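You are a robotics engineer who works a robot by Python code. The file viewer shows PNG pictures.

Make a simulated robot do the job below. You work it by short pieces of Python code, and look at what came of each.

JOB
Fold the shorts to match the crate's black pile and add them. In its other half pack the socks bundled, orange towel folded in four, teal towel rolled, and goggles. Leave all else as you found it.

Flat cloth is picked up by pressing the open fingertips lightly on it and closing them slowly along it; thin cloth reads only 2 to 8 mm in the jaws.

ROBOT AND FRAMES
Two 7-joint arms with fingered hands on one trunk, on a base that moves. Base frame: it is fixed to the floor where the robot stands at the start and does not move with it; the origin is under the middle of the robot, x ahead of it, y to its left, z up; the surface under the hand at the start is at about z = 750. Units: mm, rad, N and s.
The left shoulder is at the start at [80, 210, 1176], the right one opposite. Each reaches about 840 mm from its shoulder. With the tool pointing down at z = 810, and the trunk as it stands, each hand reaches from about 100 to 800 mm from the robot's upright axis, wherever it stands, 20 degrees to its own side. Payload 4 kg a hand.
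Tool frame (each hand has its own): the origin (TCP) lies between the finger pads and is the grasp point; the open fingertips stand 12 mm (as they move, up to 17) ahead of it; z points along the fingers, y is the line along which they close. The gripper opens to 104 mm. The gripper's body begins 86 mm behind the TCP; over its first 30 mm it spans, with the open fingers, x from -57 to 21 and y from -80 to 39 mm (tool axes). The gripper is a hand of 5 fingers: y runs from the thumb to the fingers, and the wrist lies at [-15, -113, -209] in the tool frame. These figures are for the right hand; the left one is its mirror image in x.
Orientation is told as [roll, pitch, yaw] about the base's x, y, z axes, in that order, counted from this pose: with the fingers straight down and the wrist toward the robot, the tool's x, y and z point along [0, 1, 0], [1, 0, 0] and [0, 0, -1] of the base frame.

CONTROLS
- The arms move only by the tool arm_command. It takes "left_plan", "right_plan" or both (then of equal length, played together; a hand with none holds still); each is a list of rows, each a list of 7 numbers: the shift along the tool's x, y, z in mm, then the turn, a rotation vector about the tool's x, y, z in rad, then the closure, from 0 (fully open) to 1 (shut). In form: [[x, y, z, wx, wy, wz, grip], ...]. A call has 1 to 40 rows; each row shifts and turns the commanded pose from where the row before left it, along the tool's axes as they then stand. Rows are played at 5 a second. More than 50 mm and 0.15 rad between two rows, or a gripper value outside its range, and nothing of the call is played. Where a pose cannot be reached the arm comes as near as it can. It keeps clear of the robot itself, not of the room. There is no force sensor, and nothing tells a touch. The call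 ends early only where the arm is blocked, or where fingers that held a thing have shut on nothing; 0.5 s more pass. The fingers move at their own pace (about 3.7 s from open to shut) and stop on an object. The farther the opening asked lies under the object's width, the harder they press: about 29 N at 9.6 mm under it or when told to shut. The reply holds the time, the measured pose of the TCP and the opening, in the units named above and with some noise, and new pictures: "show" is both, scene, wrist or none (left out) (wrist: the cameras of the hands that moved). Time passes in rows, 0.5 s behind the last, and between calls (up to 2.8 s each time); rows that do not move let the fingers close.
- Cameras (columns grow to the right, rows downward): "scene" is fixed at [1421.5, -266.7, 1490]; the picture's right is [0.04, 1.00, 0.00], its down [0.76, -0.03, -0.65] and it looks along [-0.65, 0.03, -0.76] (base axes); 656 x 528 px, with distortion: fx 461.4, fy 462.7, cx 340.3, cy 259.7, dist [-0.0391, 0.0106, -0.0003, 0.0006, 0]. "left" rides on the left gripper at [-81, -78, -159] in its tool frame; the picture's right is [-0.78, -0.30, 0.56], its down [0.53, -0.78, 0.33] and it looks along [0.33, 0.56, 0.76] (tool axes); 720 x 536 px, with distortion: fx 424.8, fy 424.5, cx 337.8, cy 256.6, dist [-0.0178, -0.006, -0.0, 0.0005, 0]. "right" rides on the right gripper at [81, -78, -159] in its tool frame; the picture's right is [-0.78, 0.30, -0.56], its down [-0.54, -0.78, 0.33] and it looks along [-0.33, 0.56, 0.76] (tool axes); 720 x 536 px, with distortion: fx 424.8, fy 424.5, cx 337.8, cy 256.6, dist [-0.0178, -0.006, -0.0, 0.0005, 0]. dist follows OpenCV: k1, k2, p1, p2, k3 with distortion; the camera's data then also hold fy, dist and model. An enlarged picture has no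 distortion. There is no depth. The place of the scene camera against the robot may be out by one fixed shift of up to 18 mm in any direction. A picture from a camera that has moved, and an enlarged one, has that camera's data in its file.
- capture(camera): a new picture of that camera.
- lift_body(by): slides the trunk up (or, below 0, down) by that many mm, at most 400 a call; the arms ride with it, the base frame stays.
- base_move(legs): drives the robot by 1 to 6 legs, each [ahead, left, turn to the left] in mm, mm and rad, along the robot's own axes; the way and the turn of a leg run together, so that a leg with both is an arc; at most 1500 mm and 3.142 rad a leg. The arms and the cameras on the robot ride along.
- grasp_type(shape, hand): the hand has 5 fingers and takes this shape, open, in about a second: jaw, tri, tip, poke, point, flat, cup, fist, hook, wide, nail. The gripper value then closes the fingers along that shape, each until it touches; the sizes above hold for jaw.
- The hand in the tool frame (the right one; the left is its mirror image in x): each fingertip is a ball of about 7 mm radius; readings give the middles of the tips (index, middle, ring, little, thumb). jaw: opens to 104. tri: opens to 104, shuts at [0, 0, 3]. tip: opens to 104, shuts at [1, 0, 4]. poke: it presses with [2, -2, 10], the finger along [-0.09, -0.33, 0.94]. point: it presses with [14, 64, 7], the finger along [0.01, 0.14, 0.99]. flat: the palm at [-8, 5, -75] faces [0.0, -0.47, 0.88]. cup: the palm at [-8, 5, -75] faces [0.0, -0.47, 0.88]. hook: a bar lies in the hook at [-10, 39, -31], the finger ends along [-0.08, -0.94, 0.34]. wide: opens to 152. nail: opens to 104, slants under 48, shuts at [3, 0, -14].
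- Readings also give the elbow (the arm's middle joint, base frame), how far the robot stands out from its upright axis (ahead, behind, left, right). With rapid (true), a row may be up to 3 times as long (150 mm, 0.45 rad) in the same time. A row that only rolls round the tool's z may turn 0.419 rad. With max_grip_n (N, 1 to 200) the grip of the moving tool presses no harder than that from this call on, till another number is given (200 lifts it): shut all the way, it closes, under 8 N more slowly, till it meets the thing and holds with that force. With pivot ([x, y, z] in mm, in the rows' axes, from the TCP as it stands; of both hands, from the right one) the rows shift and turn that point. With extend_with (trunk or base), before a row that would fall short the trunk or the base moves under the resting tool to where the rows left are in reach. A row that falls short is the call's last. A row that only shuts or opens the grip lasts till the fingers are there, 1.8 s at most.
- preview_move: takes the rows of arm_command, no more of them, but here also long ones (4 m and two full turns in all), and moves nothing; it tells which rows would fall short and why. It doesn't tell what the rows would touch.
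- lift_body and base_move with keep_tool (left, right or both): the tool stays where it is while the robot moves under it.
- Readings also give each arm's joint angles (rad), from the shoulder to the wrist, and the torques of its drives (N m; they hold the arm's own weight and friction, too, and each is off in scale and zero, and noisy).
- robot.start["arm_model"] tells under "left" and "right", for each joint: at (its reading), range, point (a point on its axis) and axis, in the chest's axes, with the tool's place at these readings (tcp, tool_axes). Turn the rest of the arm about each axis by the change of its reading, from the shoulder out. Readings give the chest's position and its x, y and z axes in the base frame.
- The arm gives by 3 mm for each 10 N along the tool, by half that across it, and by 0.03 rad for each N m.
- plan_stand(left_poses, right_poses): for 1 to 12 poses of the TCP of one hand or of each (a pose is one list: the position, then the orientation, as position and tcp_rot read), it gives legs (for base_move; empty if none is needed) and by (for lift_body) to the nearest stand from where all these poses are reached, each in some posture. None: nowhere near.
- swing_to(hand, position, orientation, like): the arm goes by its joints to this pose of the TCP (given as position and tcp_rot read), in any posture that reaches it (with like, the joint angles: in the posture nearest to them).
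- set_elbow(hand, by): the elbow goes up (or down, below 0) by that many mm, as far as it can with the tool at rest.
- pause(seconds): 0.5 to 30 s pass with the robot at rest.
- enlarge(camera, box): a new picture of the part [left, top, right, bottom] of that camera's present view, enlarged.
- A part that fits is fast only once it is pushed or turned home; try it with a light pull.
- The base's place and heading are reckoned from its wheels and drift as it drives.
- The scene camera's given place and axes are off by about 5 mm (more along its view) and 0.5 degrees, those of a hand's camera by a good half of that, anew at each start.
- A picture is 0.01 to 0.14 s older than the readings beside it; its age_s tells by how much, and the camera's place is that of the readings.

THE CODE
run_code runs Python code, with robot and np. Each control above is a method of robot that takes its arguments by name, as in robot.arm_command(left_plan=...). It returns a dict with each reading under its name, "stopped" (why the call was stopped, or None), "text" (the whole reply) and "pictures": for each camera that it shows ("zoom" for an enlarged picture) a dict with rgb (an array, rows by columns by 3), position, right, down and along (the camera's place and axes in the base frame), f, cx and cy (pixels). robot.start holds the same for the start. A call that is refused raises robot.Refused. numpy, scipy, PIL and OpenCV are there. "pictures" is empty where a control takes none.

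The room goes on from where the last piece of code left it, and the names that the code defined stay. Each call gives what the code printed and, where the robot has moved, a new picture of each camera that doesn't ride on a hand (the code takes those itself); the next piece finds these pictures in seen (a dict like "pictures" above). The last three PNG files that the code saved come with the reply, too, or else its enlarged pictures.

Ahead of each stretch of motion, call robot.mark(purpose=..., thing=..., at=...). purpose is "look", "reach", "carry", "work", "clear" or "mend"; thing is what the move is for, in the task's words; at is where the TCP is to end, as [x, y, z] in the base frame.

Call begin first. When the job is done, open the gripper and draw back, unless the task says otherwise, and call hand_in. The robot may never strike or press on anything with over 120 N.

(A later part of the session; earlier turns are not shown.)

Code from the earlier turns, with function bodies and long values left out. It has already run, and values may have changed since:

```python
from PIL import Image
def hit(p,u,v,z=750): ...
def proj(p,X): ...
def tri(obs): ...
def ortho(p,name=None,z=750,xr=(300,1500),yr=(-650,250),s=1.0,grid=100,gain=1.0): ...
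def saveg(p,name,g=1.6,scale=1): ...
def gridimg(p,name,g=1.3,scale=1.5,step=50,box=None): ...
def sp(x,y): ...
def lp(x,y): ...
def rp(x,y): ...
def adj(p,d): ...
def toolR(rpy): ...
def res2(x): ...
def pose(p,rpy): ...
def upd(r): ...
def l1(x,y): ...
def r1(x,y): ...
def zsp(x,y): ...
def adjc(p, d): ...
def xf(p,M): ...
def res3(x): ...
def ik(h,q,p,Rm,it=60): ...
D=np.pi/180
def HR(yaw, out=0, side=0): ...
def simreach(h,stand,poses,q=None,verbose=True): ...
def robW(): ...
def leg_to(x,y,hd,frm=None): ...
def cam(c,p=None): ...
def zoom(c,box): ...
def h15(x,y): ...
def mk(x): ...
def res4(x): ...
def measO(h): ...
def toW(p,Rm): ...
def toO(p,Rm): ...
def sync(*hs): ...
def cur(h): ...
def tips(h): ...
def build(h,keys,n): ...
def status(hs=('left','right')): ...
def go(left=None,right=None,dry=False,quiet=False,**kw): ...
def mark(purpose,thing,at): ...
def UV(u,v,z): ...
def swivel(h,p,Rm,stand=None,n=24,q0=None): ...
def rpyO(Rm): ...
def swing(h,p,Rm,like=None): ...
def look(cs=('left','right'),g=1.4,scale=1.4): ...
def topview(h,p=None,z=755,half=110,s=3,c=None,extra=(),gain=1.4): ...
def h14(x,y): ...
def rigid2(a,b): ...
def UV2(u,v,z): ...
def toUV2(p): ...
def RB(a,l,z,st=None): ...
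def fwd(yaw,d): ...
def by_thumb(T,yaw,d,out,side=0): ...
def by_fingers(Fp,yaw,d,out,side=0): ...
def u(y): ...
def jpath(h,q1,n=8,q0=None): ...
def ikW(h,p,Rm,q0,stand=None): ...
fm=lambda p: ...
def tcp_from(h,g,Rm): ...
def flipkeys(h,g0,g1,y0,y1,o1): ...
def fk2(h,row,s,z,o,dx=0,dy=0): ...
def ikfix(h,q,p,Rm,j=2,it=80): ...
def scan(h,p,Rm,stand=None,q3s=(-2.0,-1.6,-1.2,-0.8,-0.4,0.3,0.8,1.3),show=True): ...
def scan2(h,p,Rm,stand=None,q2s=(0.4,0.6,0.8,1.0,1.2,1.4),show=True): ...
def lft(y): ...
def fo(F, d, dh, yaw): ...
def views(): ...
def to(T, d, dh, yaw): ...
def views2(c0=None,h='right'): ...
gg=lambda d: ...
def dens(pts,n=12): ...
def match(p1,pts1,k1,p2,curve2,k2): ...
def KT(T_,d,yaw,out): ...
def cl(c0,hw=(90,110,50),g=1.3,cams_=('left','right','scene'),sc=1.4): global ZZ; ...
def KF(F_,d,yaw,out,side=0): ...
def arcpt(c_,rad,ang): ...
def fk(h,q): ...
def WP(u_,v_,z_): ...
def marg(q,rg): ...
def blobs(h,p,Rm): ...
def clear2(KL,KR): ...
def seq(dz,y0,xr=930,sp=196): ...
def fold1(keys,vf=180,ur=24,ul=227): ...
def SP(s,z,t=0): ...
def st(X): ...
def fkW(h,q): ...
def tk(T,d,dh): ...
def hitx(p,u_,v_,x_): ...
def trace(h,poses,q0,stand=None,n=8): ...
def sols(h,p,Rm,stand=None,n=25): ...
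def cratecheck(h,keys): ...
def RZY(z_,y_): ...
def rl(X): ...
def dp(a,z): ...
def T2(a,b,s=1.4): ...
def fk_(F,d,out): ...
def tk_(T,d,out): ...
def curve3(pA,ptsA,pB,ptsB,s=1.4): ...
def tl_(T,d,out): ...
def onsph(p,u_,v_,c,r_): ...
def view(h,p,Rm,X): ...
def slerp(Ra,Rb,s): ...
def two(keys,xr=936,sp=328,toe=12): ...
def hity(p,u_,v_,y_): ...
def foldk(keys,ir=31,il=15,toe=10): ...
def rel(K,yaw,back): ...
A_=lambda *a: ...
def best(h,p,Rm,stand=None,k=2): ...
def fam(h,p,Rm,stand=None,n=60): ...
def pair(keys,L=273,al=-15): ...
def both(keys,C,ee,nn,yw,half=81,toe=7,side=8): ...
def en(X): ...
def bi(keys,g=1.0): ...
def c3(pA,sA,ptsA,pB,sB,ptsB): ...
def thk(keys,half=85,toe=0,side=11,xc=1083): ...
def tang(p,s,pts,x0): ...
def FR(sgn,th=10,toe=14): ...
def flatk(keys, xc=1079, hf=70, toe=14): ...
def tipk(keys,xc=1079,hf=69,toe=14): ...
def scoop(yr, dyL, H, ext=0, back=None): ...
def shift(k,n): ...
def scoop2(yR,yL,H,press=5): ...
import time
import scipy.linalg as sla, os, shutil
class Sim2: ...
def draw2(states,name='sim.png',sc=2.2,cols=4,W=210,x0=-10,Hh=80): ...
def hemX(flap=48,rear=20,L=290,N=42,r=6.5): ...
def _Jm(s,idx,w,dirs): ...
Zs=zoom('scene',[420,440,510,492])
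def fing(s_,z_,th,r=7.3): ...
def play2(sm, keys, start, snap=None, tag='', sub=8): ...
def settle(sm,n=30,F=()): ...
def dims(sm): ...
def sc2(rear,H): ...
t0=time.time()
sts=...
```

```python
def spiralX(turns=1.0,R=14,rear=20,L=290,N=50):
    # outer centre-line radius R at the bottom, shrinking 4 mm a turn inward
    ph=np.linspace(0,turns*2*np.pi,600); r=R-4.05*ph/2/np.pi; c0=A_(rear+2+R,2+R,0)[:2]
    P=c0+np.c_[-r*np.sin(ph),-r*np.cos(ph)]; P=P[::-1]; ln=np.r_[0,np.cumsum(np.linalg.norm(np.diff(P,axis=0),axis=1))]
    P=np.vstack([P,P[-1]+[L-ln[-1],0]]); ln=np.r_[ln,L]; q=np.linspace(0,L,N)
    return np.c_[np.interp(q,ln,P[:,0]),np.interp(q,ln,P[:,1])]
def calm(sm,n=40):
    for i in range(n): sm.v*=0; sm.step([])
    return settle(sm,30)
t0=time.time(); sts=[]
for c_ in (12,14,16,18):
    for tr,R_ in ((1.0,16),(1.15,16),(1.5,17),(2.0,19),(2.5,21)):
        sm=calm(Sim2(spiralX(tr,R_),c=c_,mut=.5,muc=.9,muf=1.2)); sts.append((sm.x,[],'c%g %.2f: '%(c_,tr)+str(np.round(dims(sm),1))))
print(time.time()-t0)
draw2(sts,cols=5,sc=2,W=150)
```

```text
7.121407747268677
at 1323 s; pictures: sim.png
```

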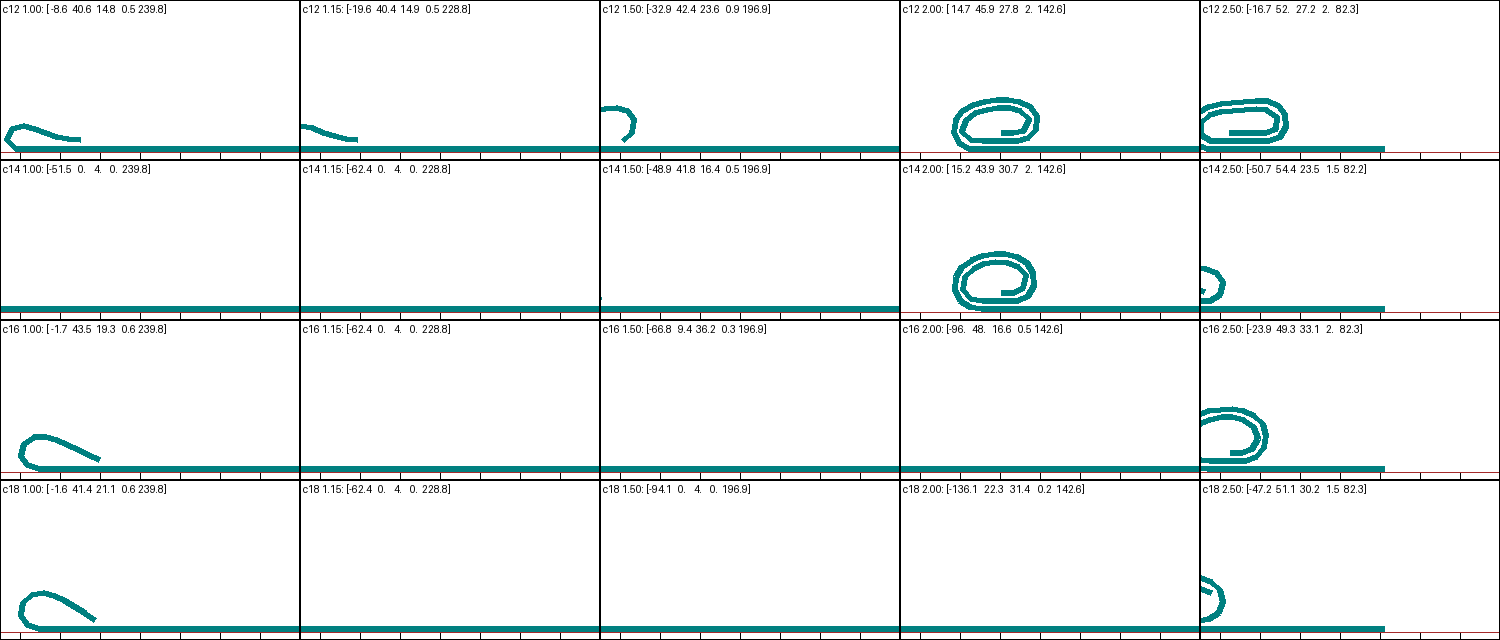

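```python
class Sim3(Sim2):
    def __init__(s,X,Mf=20,**kw):
        super().__init__(X,**kw); s.Mf=Mf; s.th0=s.ang(s.x)
    def ang(s,x):
        e=x[1:]-x[:-1]; return np.arctan2(e[:-1,0]*e[1:,1]-e[:-1,1]*e[1:,0],(e[:-1]*e[1:]).sum(1))
    def ev(s,x,xt,F,fr,hess):
        dt=s.dt; dx=x-xt; E=0.5*(s.m[:,None]*dx*dx).sum()/dt**2+(s.w*x[:,1]).sum()
        e=x[1:]-x[:-1]; l=np.sqrt((e*e).sum(1)); tn=e/l[:,None]; E+=0.5*s.ks*((l-s.l0)**2).sum()
        th=np.arctan2(tn[:-1,0]*tn[1:,1]-tn[:-1,1]*tn[1:,0],(tn[:-1]*tn[1:]).sum(1)); kb=s.B/s.l0; E+=0.5*kb*(th*th).sum()
        dth=th-s.th0; sb=np.sqrt(dth*dth+0.0007**2); E+=s.Mf*sb.sum()
        C=s.contacts(x,F); E+=0.5*s.kc*(C[3]**2).sum()
        Jt,u0,ml=fr; uu=Jt@x.ravel()-u0; sq=np.sqrt(uu*uu+s.eps**2); E+=(ml*sq).sum()
        if not hess: return E
        N=s.N; g=(s.m[:,None]*dx/dt**2); g[:,1]+=s.w; g=g.ravel()
        r=np.arange(N-1); ii=np.c_[r,r+1,r]; ww=np.tile([-1.,1,0],(N-1,1)); Js=s.Jm(ii,ww,tn); g=g+s.ks*Js.T@(l-s.l0)
        pn=np.c_[-tn[:,1],tn[:,0]]/l[:,None]; Ja=s.Jm(ii,ww,pn); Jb=Ja[1:]-Ja[:-1]; g+=Jb.T@(kb*th+s.Mf*dth/sb)
        Jc=s.Jm(C[0],C[1],C[2]); g-=s.kc*Jc.T@C[3]; g+=Jt.T@(ml*uu/sq)
        A=np.vstack([Js*s.ks**.5,Jb*np.sqrt(kb+s.Mf/sb)[:,None],Jc*s.kc**.5,Jt*np.sqrt(ml/sq)[:,None],Ja*np.sqrt(np.maximum(0,s.ks*(l-s.l0))*l)[:,None]])
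        H=A.T@A; H[np.diag_indices(2*N)]+=np.repeat(s.m,2)/dt**2
        return E,g,H,C
    def step(s,F):
        s.th0=s.ang(s.x); super().step(F)
t0=time.time(); sts=[]
for c_,Mf,N_ in ((13,15,42),(15,25,42),(13,0,24),(15,0,24),(15,10,28)):
    sm=calm(Sim3(hemX(N=N_,r=9),c=c_,Mf=Mf,mut=.5,muc=.9,muf=1.2),15); sts.append((sm.x,[],'c%g Mf%g N%d hem '%(c_,Mf,N_)+str(np.round(dims(sm),1))))
    for tr,R_ in ((1.1,16),(1.55,17),(2.05,19),(2.55,21)):
        sm=calm(Sim3(spiralX(tr,R_,rear=50,N=N_),c=c_,Mf=Mf,mut=.5,muc=.9,muf=1.2),25); sts.append((sm.x,[],'%.2f: '%(tr)+str(np.round(dims(sm),1))))
print(time.time()-t0)
draw2(sts,cols=5,sc=2,W=150)
```

```text
4.241227149963379
at 1323 s; pictures: sim.png
```

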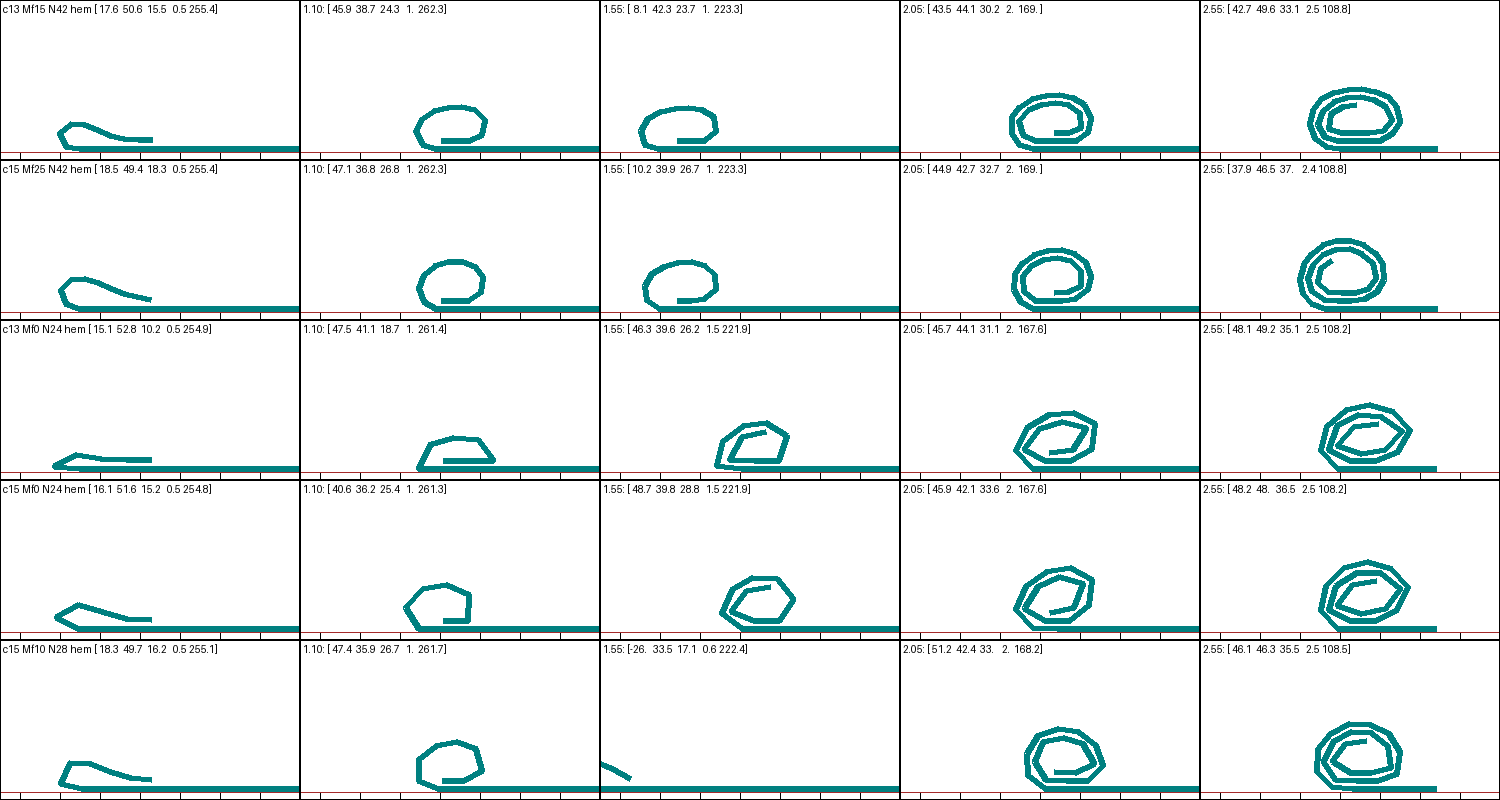

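```python
t0=time.time(); sts=[]
for (c_,Mf,N_),(mut,muc,muf) in [(a,b) for a in ((15,25,42),(15,0,24)) for b in ((.4,.6,.6),(.4,.6,1.0),(.6,.9,1.0),(.4,.8,1.5))]:
    sm=calm(Sim3(spiralX(1.1,16,rear=25,N=N_),c=c_,Mf=Mf,mut=mut,muc=muc,muf=muf),25); r_=dims(sm)[0]; d0=np.round(dims(sm),1)
    sts+=play2(sm,sc2(r_,36),(r_-12,25,20),snap=(11,14,17,20,25),tag='N%g %g %g %g'%(N_,mut,muc,muf))
    print(N_,mut,muc,muf,d0,np.round(dims(sm),1),round(time.time()-t0,1))
draw2(sts,cols=5,sc=2,W=150,Hh=62)
```

```text
42 0.4 0.6 0.6 [ 22.1  36.8  26.8   1.  237.3] [ 20.   38.   27.3   1.  237.4] 0.9
42 0.4 0.6 1.0 [ 22.1  36.8  26.8   1.  237.3] [ 35.1  38.3  26.2   1.  243.3] 2.0
42 0.6 0.9 1.0 [ 22.1  36.8  26.8   1.  237.3] [ 25.2  37.2  27.2   1.  242.7] 3.0
42 0.4 0.8 1.5 [ 22.2  36.8  26.8   1.  237.3] [ 28.4  37.5  26.5   1.  243.9] 4.1
24 0.4 0.6 0.6 [ 15.6  36.2  25.4   1.  236.3] [ 28.5  37.9  24.2   1.  239.2] 4.7
24 0.4 0.6 1.0 [ 15.6  36.2  25.4   1.  236.3] [ 28.5  37.9  24.2   1.  239.2] 5.3
24 0.6 0.9 1.0 [ 15.6  36.2  25.4   1.  236.3] [ 28.5  37.8  24.3   1.  239. ] 5.9
24 0.4 0.8 1.5 [ 15.6  36.2  25.4   1.  236.4] [ 28.7  37.9  24.3   1.  239.2] 6.6
at 1323 s; pictures: sim.png
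```

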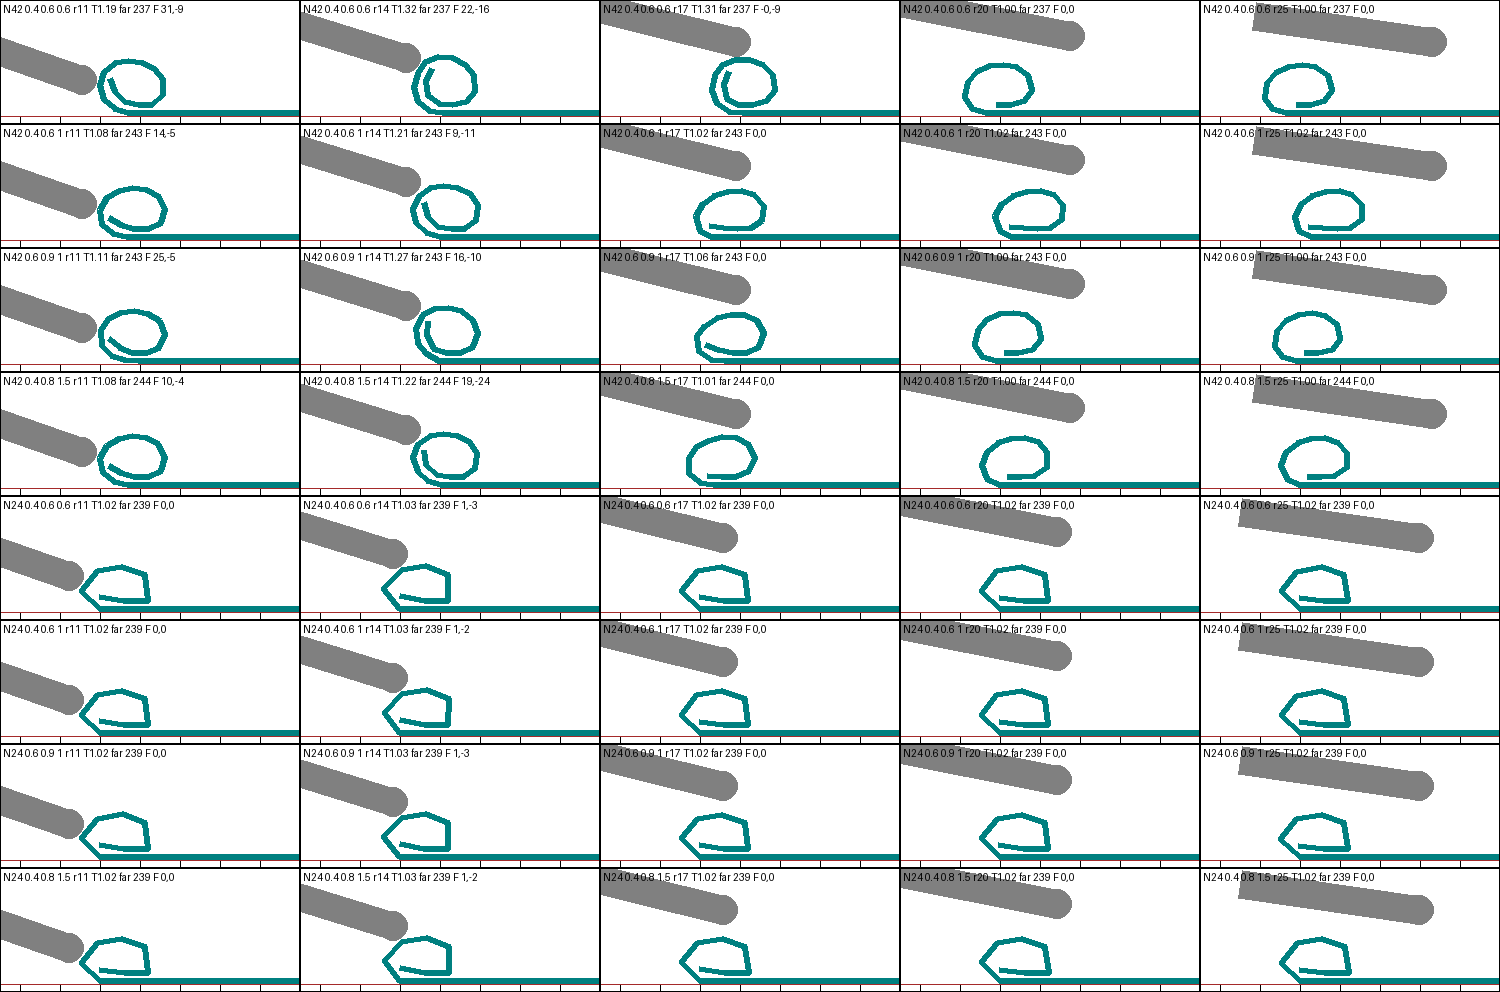

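```python
ENS=[dict(c=15,Mf=25,N=42,mut=.4,muc=.6,muf=.6),dict(c=15,Mf=40,N=42,mut=.5,muc=.8,muf=1.0),dict(c=16,Mf=10,N=28,mut=.4,muc=.8,muf=1.2),dict(c=16,Mf=10,N=24,mut=.6,muc=.9,muf=0.9),dict(c=14,Mf=60,N=36,mut=.4,muc=.6,muf=1.0),dict(c=16,Mf=30,N=33,mut=.6,muc=1.0,muf=1.5)]
def mk(X,e): e=dict(e); e.pop('N'); return Sim3(X,**e)
HEM=[calm(mk(hemX(N=e['N'],r=8.5,flap=49),e),15) for e in ENS]
for h_ in HEM: print(np.round(dims(h_),1))
def pathH(r_,Hc,push=4,run=28,tot=90):
    return [(2,r_-9,7.5,20),(5,r_+push-7,7.5,20),(8,r_+push-7+run*.3,7.5+(Hc-7.5)*.45,19),(11,r_+push-7+run*.65,7.5+(Hc-7.5)*.82,17),(14,r_+push-7+run,Hc,14),(20,r_+push-7+(run+tot)/2,Hc,10),(26,r_+push-7+tot,Hc,8)]
t0=time.time(); sts=[]
for h_ in HEM:
    sm=h_.copy(); r_=dims(sm)[0]
    sts+=play2(sm,pathH(r_,25,push=5,run=36),(r_-12,12,20),snap=(8,11,14,17,20,26),tag='')
    print(np.round(dims(sm),1),round(time.time()-t0,1))
draw2(sts,cols=6,sc=1.7,W=150,Hh=62)
```

```text
[ 18.9  49.9  18.1   0.5 255. ]
[ 19.2  49.8  18.5   0.5 255. ]
[ 18.6  50.1  18.    0.5 254.6]
[ 17.8  51.1  18.1   0.5 254.3]
[ 19.   50.6  17.8   0.5 254.9]
[ 19.5  49.4  19.6   0.5 254.8]
[ 39.8  68.   17.3   0.5 258.8] 0.7
[ 41.6  69.5  17.4   0.5 259.4] 1.4
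[ 42.4  65.9  17.7   0.5 261.5] 2.1
[ 42.   66.5  16.4   0.5 256.7] 2.9
[ 41.2  67.6  16.6   0.5 260.3] 3.5
[ 52.1  78.4  18.    0.5 260. ] 4.4
at 1323 s; pictures: sim.png
```

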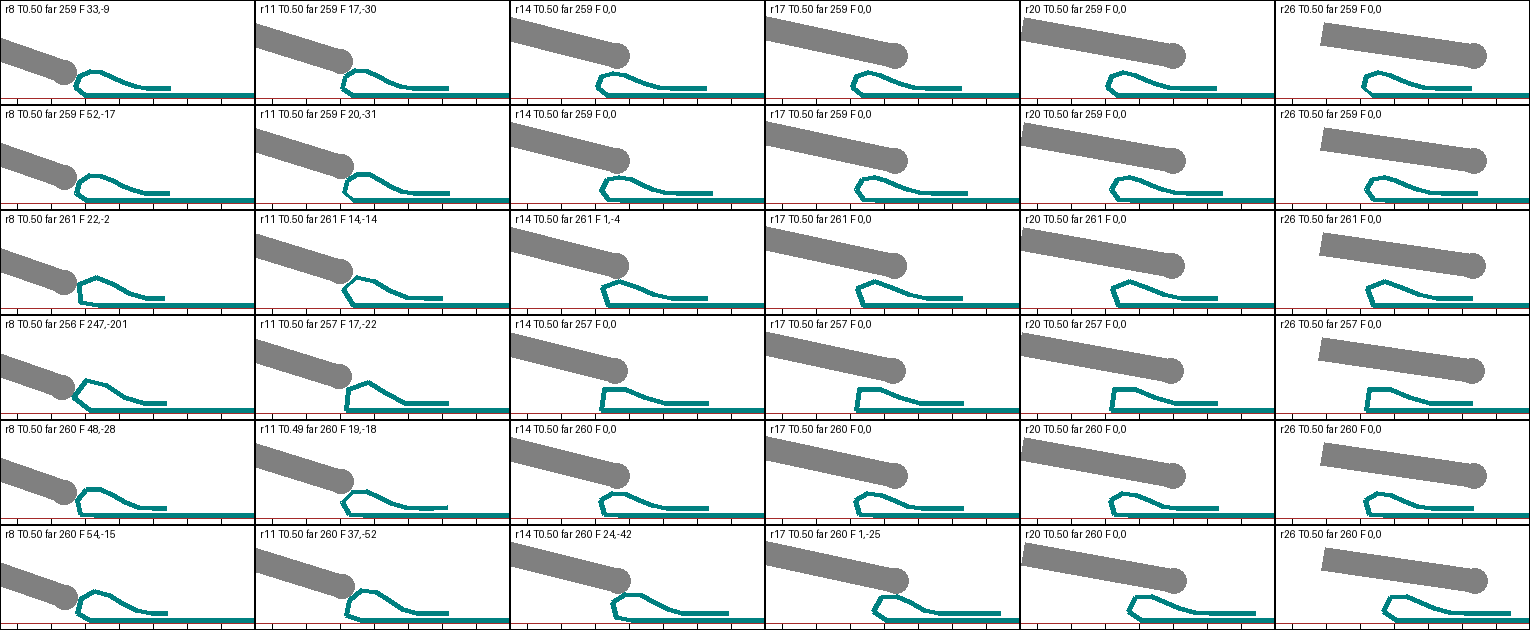

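```python
CORE=[calm(mk(spiralX(1.1,16,rear=20,N=e['N']),e),25) for e in ENS]
for h_ in CORE: print(np.round(dims(h_),1))
t0=time.time(); sts=[]
for Hc in (24,28,32):
    res=[]
    for h_ in CORE:
        sm=h_.copy(); r_=dims(sm)[0]
        o_=play2(sm,pathH(r_,Hc,push=3,run=40,tot=110),(r_-12,12,20),snap=(8,11,14,17,20,26),tag='')
        if Hc==28: sts+=o_
        res.append((round(sm.turns(),2),round(sm.x[-1,0]-h_.x[-1,0])))
    print(Hc,res,round(time.time()-t0,1))
draw2(sts,cols=6,sc=1.7,W=150,Hh=62)
```

```text
[ 17.1  36.8  26.8   1.  232.3]
[ 17.4  36.4  27.3   1.  232.3]
[ 11.2  37.4  26.5   1.  231.7]
[ 12.3  36.   26.2   1.  231.3]
[ 18.4  36.9  26.9   1.  232.1]
[ 16.1  35.6  27.8   1.  232. ]
24 [(np.float64(1.5), 0), (np.float64(1.49), 1), (np.float64(1.41), 13), (np.float64(1.52), 6), (np.float64(1.06), 3), (np.float64(1.48), 28)] 6.8
28 [(np.float64(1.57), 0), (np.float64(1.57), 1), (np.float64(1.61), 11), (np.float64(1.89), 3), (np.float64(1.53), 1), (np.float64(2.01), 1)] 13.2
32 [(np.float64(1.0), 0), (np.float64(1.53), 1), (np.float64(1.0), 10), (np.float64(1.38), 1), (np.float64(1.52), 0), (np.float64(0.56), 1)] 19.5
at 1323 s; pictures: sim.png
```

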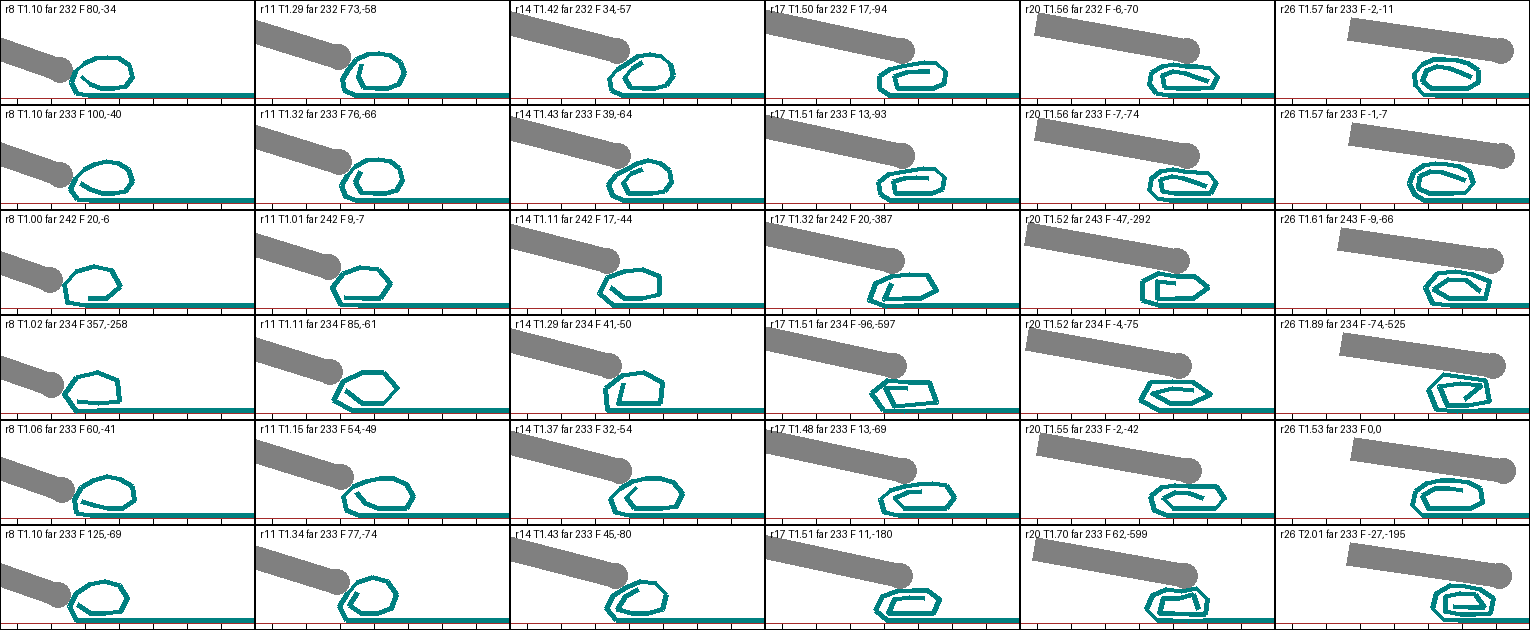

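```python
def jawF(ts,tz,fs,fz,r=7.2):
    y_=np.array([fs-ts,fz-tz]); y_/=np.linalg.norm(y_); up=np.array([-y_[1],y_[0]])
    a=np.array([ts,tz]); b=np.array([fs,fz])
    return [np.r_[a,a+40*(up-0.25*y_),r],np.r_[b,b+40*(up+0.25*y_),r]]
def playJ(sm,keys,snap=None,sub=8):
    K=np.array(keys,float); out=[]; n=int(K[-1,0])
    for i in range(1,n*sub+1):
        sm.step(jawF(*[np.interp(i/sub,K[:,0],K[:,j]) for j in (1,2,3,4)]))
        if snap is not None and i%sub==0 and (i//sub) in snap: out.append((sm.x.copy(),sm.F.copy(),'r%d T%.2f far %.0f'%(i//sub,sm.turns(),sm.x[-1,0])))
    return out
def curlK(r_,e_,gap=7.5,zt=(17,25,29,29),st=(4,15,30,58),fz=11.2):
    f=e_+gap
    return [(0,r_-9,12,f,16),(2,r_-9,7.5,f,fz),(4,r_-4,8,f,fz),(7,r_+st[0],zt[0],f,fz),(10,r_+st[1],zt[1],f,fz),(13,r_+(st[1]*2+st[2])/3,(zt[1]*2+zt[2])/3,f+14,20),(16,r_+st[2],zt[2],f+36,32),(22,r_+st[3],zt[3],f+70,36),(26,r_+st[3],45,f+70,52),(30,r_+st[3],46,f+70,53)]
t0=time.time(); sts=[]
for h_ in HEM:
    sm=h_.copy(); r_=dims(sm)[0]
    sts+=playJ(sm,curlK(r_,sm.x[0,0]),snap=(7,10,13,16,22,30))
    print(np.round(dims(sm),1),round(time.time()-t0,1))
draw2(sts,cols=6,sc=1.7,W=150,Hh=62)
```

```text
[ 54.4  43.2  26.4   1.  255.7] 1.3
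[ 56.7  43.1  25.2   1.  256. ] 2.6
[ 54.7  43.6  27.5   1.  257.5] 3.7
[ 52.2  39.5  25.7   1.  254.3] 4.9
[ 47.2  45.5  22.8   1.  255.5] 6.4
[ 58.5  48.1  27.1   1.  256.7] 7.6
at 1323 s; pictures: sim.png
```

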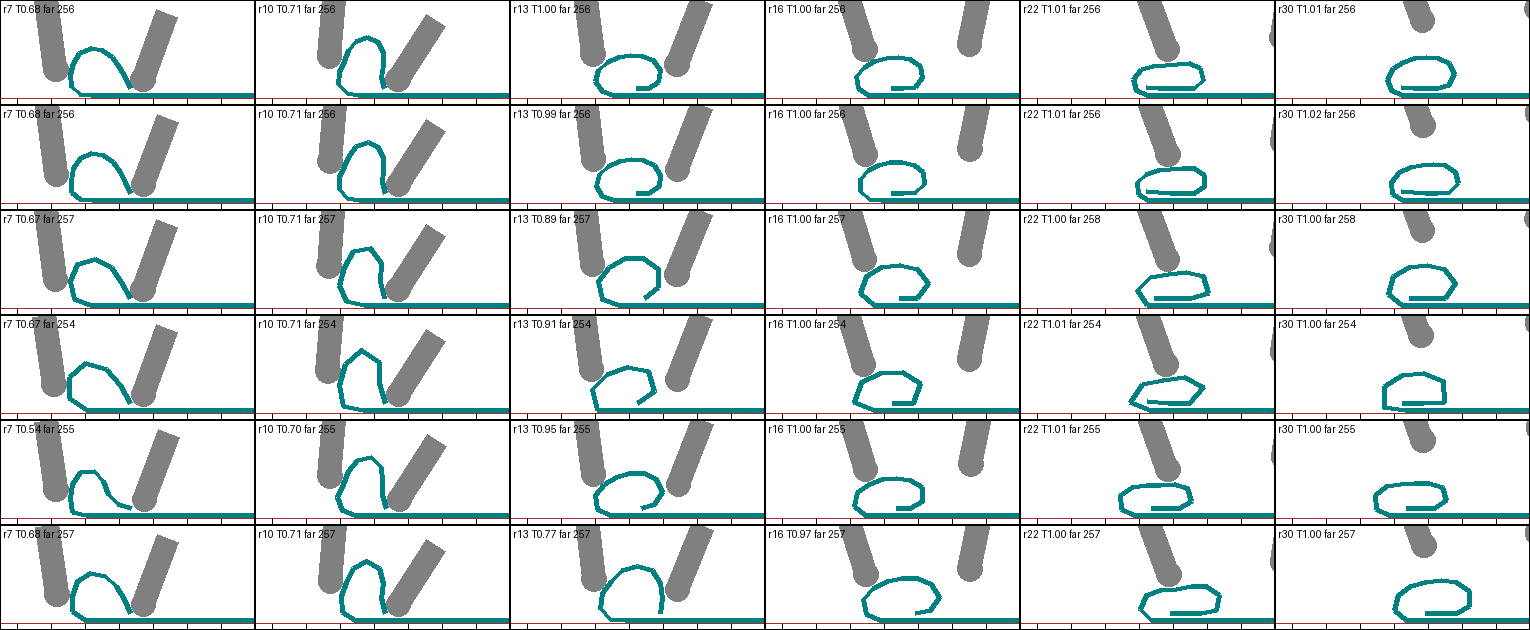

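```python
def curlK2(r_,e_,v,dr=0,de=0,dz=0):
    r_=r_+dr; f=e_+v['gap']+de; fz=11.2+max(dz,0); Z=lambda z:max(7.4,z+dz); st,zt=v['st'],v['zt']
    return [(0,r_-11,12,f,16),(2,r_-11,Z(7.5),f,fz),(4,r_-4,Z(8),f+v['fb'][0],fz),(7,r_+st[0],Z(zt[0]),f+v['fb'][1],fz),(10,r_+st[1],Z(zt[1]),f+v['fb'][2],fz),(14,r_+st[2],Z(zt[2]),f+v['fb'][2]+18,18),(18,r_+st[3],Z(zt[3]),f+42,27),(22,r_+st[4],Z(zt[4]),f+62,32),(26,r_+st[4],45,f+62,48),(29,r_+st[4],46,f+62,49)]
VAR={'A':dict(gap=8,fb=(0,0,0),st=(4,15,23,37,56),zt=(17,25,28,29,29)),
     'B':dict(gap=9,fb=(-2,-6,-9),st=(1,7,16,31,50),zt=(15,21,25,26,26)),
     'C':dict(gap=9,fb=(-2,-4,-5),st=(3,11,21,36,54),zt=(13,19,24,26,26))}
t0=time.time()
for nm,v in VAR.items():
    for err in ((0,0,0),(-3,3,2)):
        res=[]
        for h_ in HEM:
            sm=h_.copy(); r_=dims(sm)[0]; playJ(sm,curlK2(r_,sm.x[0,0],v,*err),sub=6); d_=dims(sm); res.append('%.0fx%.0f/%.2f@%.0f'%(d_[1],d_[2],d_[3],d_[0]))
        print(nm,err,res,round(time.time()-t0))
```

```text
A (0, 0, 0) ['44x26/1.00@54', '45x26/1.00@55', '42x28/1.00@55', '42x26/1.01@53', '46x23/1.00@47', '47x27/1.00@58'] 6
A (-3, 3, 2) ['58x18/0.50@27', '60x18/0.50@29', '47x27/1.00@43', '52x18/0.52@22', '59x16/0.50@27', '45x27/1.00@55'] 11
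B (0, 0, 0) ['40x26/1.01@50', '41x26/1.02@51', '39x28/1.00@41', '39x27/1.00@47', '43x23/1.00@51', '40x27/1.02@53'] 17
B (-3, 3, 2) ['43x26/1.00@48', '43x25/1.00@50', '42x27/1.00@51', '52x18/0.52@20', '57x17/0.50@24', '42x27/1.01@51'] 22
C (0, 0, 0) ['42x26/1.02@55', '42x25/1.02@56', '45x27/1.00@57', '43x28/1.00@44', '42x22/1.01@56', '53x26/1.00@58'] 28
C (-3, 3, 2) ['45x25/1.00@52', '46x25/1.00@53', '44x27/1.00@54', '43x26/1.00@53', '60x18/0.50@30', '44x27/1.00@54'] 32
at 1323 s; pictures: none, as the robot has not moved
```

```python
VAR={'D':dict(gap=10,fb=(-3,-9,-15),st=(2,8,17,32,50),zt=(13,18,23,25,25)),
     'E':dict(gap=10,fb=(-3,-10,-18),st=(1,6,15,30,47),zt=(14,20,24,25,25))}
t0=time.time(); sts=[]
for nm,v in VAR.items():
    for err in ((0,0,0),(-3,3,2),(3,-2,-2),(-4,0,0)):
        res=[]
        for k_,h_ in enumerate(HEM):
            sm=h_.copy(); r_=dims(sm)[0]; o_=playJ(sm,curlK2(r_,sm.x[0,0],v,*err),sub=6,snap=(7,10,14,18,22,29)); d_=dims(sm); res.append('%.0fx%.0f/%.2f@%.0f'%(d_[1],d_[2],d_[3],d_[0]))
            if nm=='D' and err==(0,0,0): sts+=o_
        print(nm,err,res,round(time.time()-t0))
draw2(sts,cols=6,sc=1.7,W=150,Hh=62)
```

```text
D (0, 0, 0) ['37x26/1.02@47', '44x26/1.00@54', '47x27/1.00@56', '42x26/1.01@53', '41x23/1.03@51', '61x25/0.99@56'] 6
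D (-3, 3, 2) ['40x26/1.00@50', '41x26/1.01@50', '40x27/1.01@48', '38x26/1.00@48', '44x22/1.00@48', '43x27/1.00@52'] 12
D (3, -2, -2) ['39x26/1.01@53', '49x25/1.00@58', '67x17/0.50@47', '45x27/1.00@58', '46x22/1.00@57', '79x17/0.50@53'] 18
D (-4, 0, 0) ['38x26/1.02@47', '39x26/1.03@49', '40x27/1.01@52', '37x26/1.00@48', '41x23/1.03@48', '48x27/1.00@53'] 24
E (0, 0, 0) ['36x26/1.01@41', '42x26/1.01@52', '46x27/1.00@55', '37x26/1.00@48', '41x23/1.03@50', '51x27/1.00@54'] 30
E (-3, 3, 2) ['39x26/1.02@47', '39x25/1.02@47', '38x28/1.00@38', '37x26/1.00@46', '41x23/1.00@47', '39x27/1.00@48'] 36
E (3, -2, -2) ['39x26/1.02@52', '48x25/1.00@56', '67x17/0.50@45', '46x27/1.00@55', '47x22/1.00@55', '79x17/0.50@53'] 43
E (-4, 0, 0) ['36x26/1.00@42', '38x26/1.04@47', '40x27/1.01@50', '36x26/1.04@45', '39x22/1.02@47', '46x27/1.00@50'] 49
at 1323 s; pictures: sim.png
```

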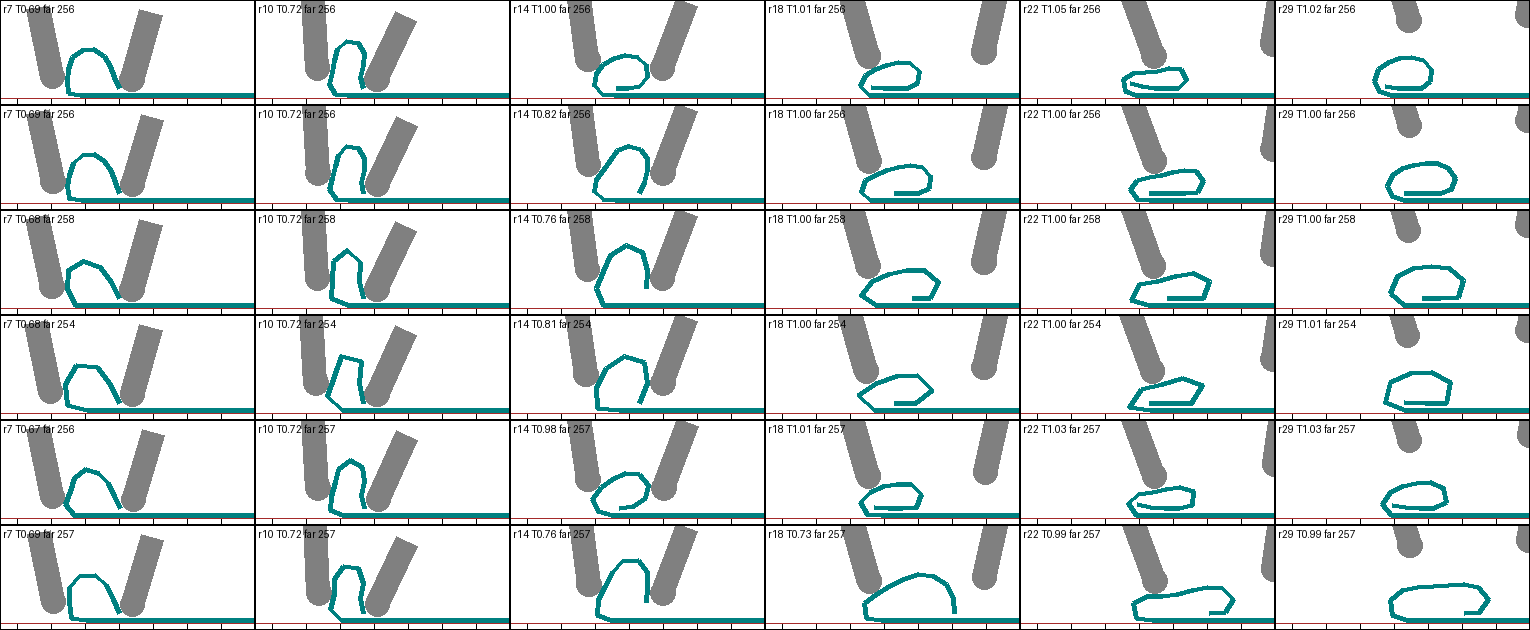

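```python
def curlK3(r_,e_,dr=0,de=0,dz=0,fz=11.2):
    r_=r_+dr; f=e_+10+de; Z=lambda z:max(7.4,z+dz)
    return [(0,r_-11,12,f,16),(2,r_-11,Z(7.6),f,fz),(4,r_-6,Z(9),f-3,fz),(7,r_-1,Z(15.5),f-10,fz),(10,r_+5,Z(22),f-16,fz),(14,r_+14,Z(25.5),f+1,18),(18,r_+28,Z(26.5),f+36,26),(22,r_+46,Z(26),f+56,30),(26,r_+46,45,f+56,47),(29,r_+46,46,f+56,48)]
t0=time.time(); sts=[]
for err in ((0,0,0,11.3),(0,0,0,10.8),(2,0,-1,10.8),(-2,2,1,13.0),(0,0,0,14.5)):
    res=[]
    for k_,h_ in enumerate(HEM):
        sm=h_.copy(); r_=dims(sm)[0]; o_=playJ(sm,curlK3(r_,sm.x[0,0],*err),sub=6,snap=(7,10,14,18,22,29)); d_=dims(sm); res.append('%.0fx%.0f/%.2f@%.0f'%(d_[1],d_[2],d_[3],d_[0]))
        if err==(0,0,0,10.8): sts+=o_
    print(err,res,round(time.time()-t0))
draw2(sts,cols=6,sc=1.7,W=150,Hh=62)
Zs=zoom('scene',[400,310,560,480]); saveg(Zs,'z.png',1.4,1.5); print(Zs['rgb'].shape)
```

```text
(0, 0, 0, 11.3) ['38x26/1.03@46', '39x26/1.03@48', '43x27/1.00@52', '36x26/1.04@44', '40x23/1.02@47', '49x26/1.00@53'] 6
(0, 0, 0, 10.8) ['37x27/1.02@44', '39x26/1.03@48', '48x27/1.00@50', '36x26/1.04@44', '40x23/1.03@47', '51x26/1.00@52'] 12
(2, 0, -1, 10.8) ['36x26/1.01@41', '39x26/1.03@49', '53x27/1.00@49', '37x26/1.00@48', '41x23/1.03@49', '71x18/0.50@39'] 19
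(-2, 2, 1, 13.0) ['39x26/1.01@47', '40x25/1.01@47', '40x26/1.01@46', '38x27/1.00@46', '41x23/1.00@47', '38x27/1.01@47'] 24
(0, 0, 0, 14.5) ['58x18/0.50@27', '40x26/1.01@50', '39x28/1.00@39', '37x26/1.00@49', '60x17/0.50@29', '44x27/1.00@52'] 29
(527, 656, 3)
at 1323 s; pictures: sim.png, z.png
```

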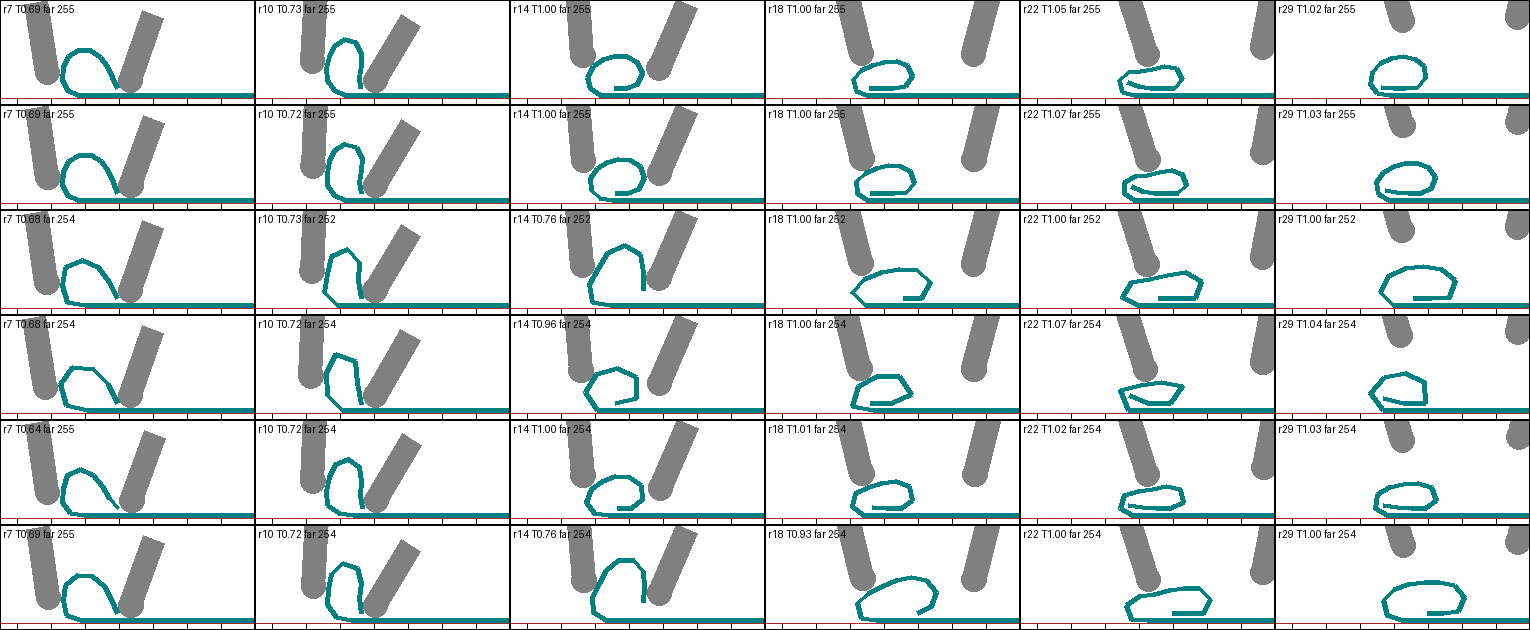

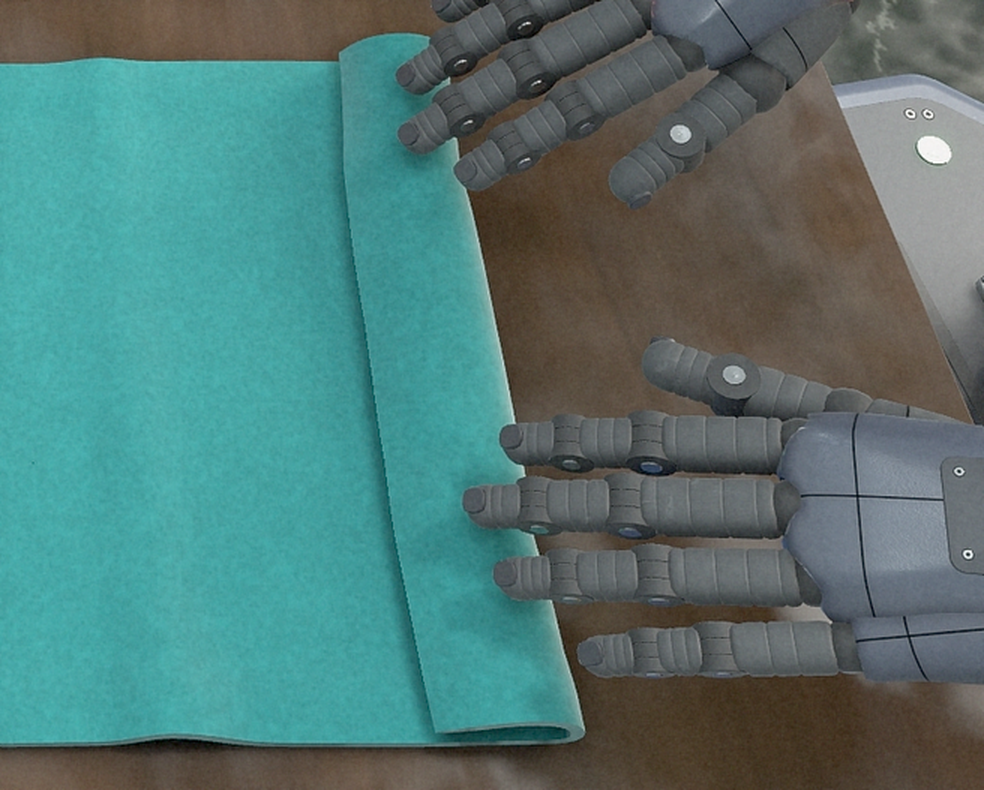

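```python
for p_ in [(341,55),(343,160),(352,260),(365,350),(380,450),(392,530),(410,620),(435,732)]: print('edge',hit(Zs,p_[0]/1.5,p_[1]/1.5,760).round(1))
for p_ in [(468,195),(490,290),(505,380),(560,620),(584,725)]: print('rear',hit(Zs,p_[0]/1.5,p_[1]/1.5,762).round(1))
for h in ('left','right'):
    T=tips(h); print(h,T.round(1)); print([np.round(np.array(proj(Zs,t_))*1.5) for t_ in T])
```

```text
edge [966.2 -56.3 760. ]
edge [1013.5  -64.9  760. ]
edge [1055.6  -69.8  760. ]
edge [1091.2  -72.2  760. ]
edge [1128.4  -74.5  760. ]
edge [1156.5  -76.3  760. ]
edge [1186.6  -76.7  760. ]
edge [1221.9  -76.3  760. ]
rear [1031.8  -21.   762. ]
rear [1070.9  -22.1  762. ]
rear [1105.7  -25.2  762. ]
rear [1189.5  -27.6  762. ]
rear [1222.5  -28.6  762. ]
left [[1141.8  -35.6  792.5]
 [1161.2  -51.7  786.9]
 [1185.2  -47.   789. ]
 [1213.2  -29.7  796.7]
 [1124.5   11.3  812.1]]
[array([[522., 445.]]), array([[484., 510.]]), array([[518., 581.]]), array([[602., 660.]]), array([[662., 364.]])]
right [[1037.5  -27.3  794.2]
 [1019.5  -42.8  789.3]
 [ 994.8  -38.7  790.2]
 [ 967.8  -21.8  797.5]
 [1055.1   20.7  813.1]]
[array([[474., 166.]]), array([[419., 132.]]), array([[415.,  74.]]), array([[447.,   2.]]), array([[632., 178.]])]
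at 1323 s; pictures: none, as the robot has not moved
```

```python
from scipy.optimize import least_squares
def jawpose(sgn,x,ts,tz,fs,fz,yaw=-93,side=11,zt=2.5,zf=4.0):
    # sgn +1 right, -1 left; thumb centre at (x,-ts,750+tz), middle fingertip at y=-fs, z=750+fz
    def f(v):
        Rm=HR(yaw,v[0],sgn*side); dd=Rm@np.array([-11*sgn,v[1],zf-zt]); return [dd[1]+(fs-ts),dd[2]-(fz-tz)]
    o_,d_=least_squares(f,[0,fs-ts]).x; Rm=HR(yaw,o_,sgn*side)
    return A_(x,-ts,750+tz)-Rm@np.array([0,-d_/2,zt]),Rm,gg(d_),o_,d_
def curl3(kR,kL,xs=(1005,1175),n0=0,pr=True,**kw):
    KL=[];KR=[]
    for sgn,ks_,K,x_ in ((1,kR,KR,xs[0]),(-1,kL,KL,xs[1])):
        for k in ks_:
            p_,Rm,g_,o_,d_=jawpose(sgn,x_,*k[1:],**kw); K.append((k[0]+n0,p_,Rm,g_))
            if pr: print(sgn,k[0],p_.round(1),'out %.1f d %.1f'%(o_,d_))
    return KL,KR
kR=curlK3(17.5,62.5,fz=11.4); kL=curlK3(27,76.6,fz=11.4)
KL,KR=curl3(kR,kL)
PL=[(9,KL[0][1]+A_(0,4,42),HR(-93,8,-11),0.0)]; PR=[(9,KR[0][1]+A_(0,4,42),HR(-93,8,11),0.0)]
PL=[(4,A_(1173,18,786),slerp(cur('left')[1],PL[0][2],0.45),0.0)]+PL; PR=[(4,A_(1006,26,787),slerp(cur('right')[1],PR[0][2],0.45),0.0)]+PR
go(left=PL,right=PR,dry=True); print(clear2(PL,PR))
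for h,K,sg in (('left',PL,-1),('right',PR,1)):
    print([ (p_+Rm@A_(-11*sg,106,-19.3)).round().tolist() for p_,Rm in build(h,K,9)[1]])
```

```text
1 0 [1002.1  -39.4  768.2] out 6.6 d 67.0
1 2 [1002.1  -39.4  763.7] out 6.4 d 67.0
1 4 [1002.4  -40.4  764.4] out 5.9 d 58.9
1 7 [1003.4  -39.8  767.7] out -0.7 d 46.6
1 10 [1004.3  -40.4  770.9] out -11.7 d 35.6
1 14 [1003.8  -53.1  776. ] out -5.4 d 42.9
1 18 [1002.6  -77.1  780.5] out 2.8 d 63.7
1 22 [1002.1  -95.9  782.2] out 6.7 d 66.0
1 26 [1002.3  -96.   800.2] out 4.9 d 65.8
1 29 [1002.3  -96.   801.2] out 4.9 d 65.8
-1 0 [1174.4  -50.7  768.2] out 6.3 d 70.3
-1 2 [1174.4  -50.7  763.7] out 6.1 d 70.3
-1 4 [1174.4  -51.7  764.4] out 5.6 d 62.2
-1 7 [1174.1  -51.1  767.7] out -0.6 d 50.1
-1 10 [1173.8  -51.6  770.9] out -10.6 d 39.1
-1 14 [1173.9  -64.3  776. ] out -4.9 d 46.5
-1 18 [1174.   -88.4  780.5] out 2.7 d 67.1
-1 22 [1174.4 -107.2  782.2] out 6.4 d 69.3
-1 26 [1174.2 -107.3  800.2] out 4.7 d 69.2
-1 29 [1174.2 -107.3  801.2] out 4.7 d 69.2
left max step 15.5 rot 0.023
right max step 14.6 rot 0.034
every row is in reach
left fingertips at the last pose, as now bent (base frame): [[1193.0, -123.0, 849.0], [1214.0, -135.0, 841.0], [1237.0, -125.0, 840.0], [1261.0, -103.0, 846.0], [1169.0, -81.0, 871.0]]
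right fingertips at the last pose, as now bent (base frame): [[1031.0, -117.0, 849.0], [1009.0, -127.0, 841.0], [987.0, -117.0, 841.0], [964.0, -94.0, 845.0], [1057.0, -75.0, 872.0]]
left model: max err 0.0 lowest elbow [1415.  393. 1058.] last elbow [1419.  315. 1073.] q [ 1.2   1.13 -2.02  1.78  0.49 -0.58  1.01]
right model: max err 0.3 lowest elbow [ 667.   88. 1003.] last elbow [ 659.   82. 1014.] q [ 0.35  0.91 -1.81  1.71  0.07 -1.43  1.85]
[(15, 165), (14, 165), (13, 166), (12, 167), (11, 168), (10, 169), (10, 170), (10, 171), (10, 173)]
[[1165.0, -59.0, 797.0], [1168.0, -67.0, 805.0], [1170.0, -75.0, 813.0], [1173.0, -85.0, 819.0], [1176.0, -96.0, 825.0], [1178.0, -108.0, 830.0], [1181.0, -121.0, 834.0], [1184.0, -135.0, 838.0], [1186.0, -150.0, 841.0]]
[[1014.0, -51.0, 797.0], [1010.0, -59.0, 806.0], [1005.0, -68.0, 814.0], [1001.0, -77.0, 820.0], [997.0, -87.0, 826.0], [993.0, -98.0, 831.0], [988.0, -110.0, 835.0], [984.0, -123.0, 839.0], [979.0, -137.0, 841.0]]
at 1323 s; pictures: scene
```

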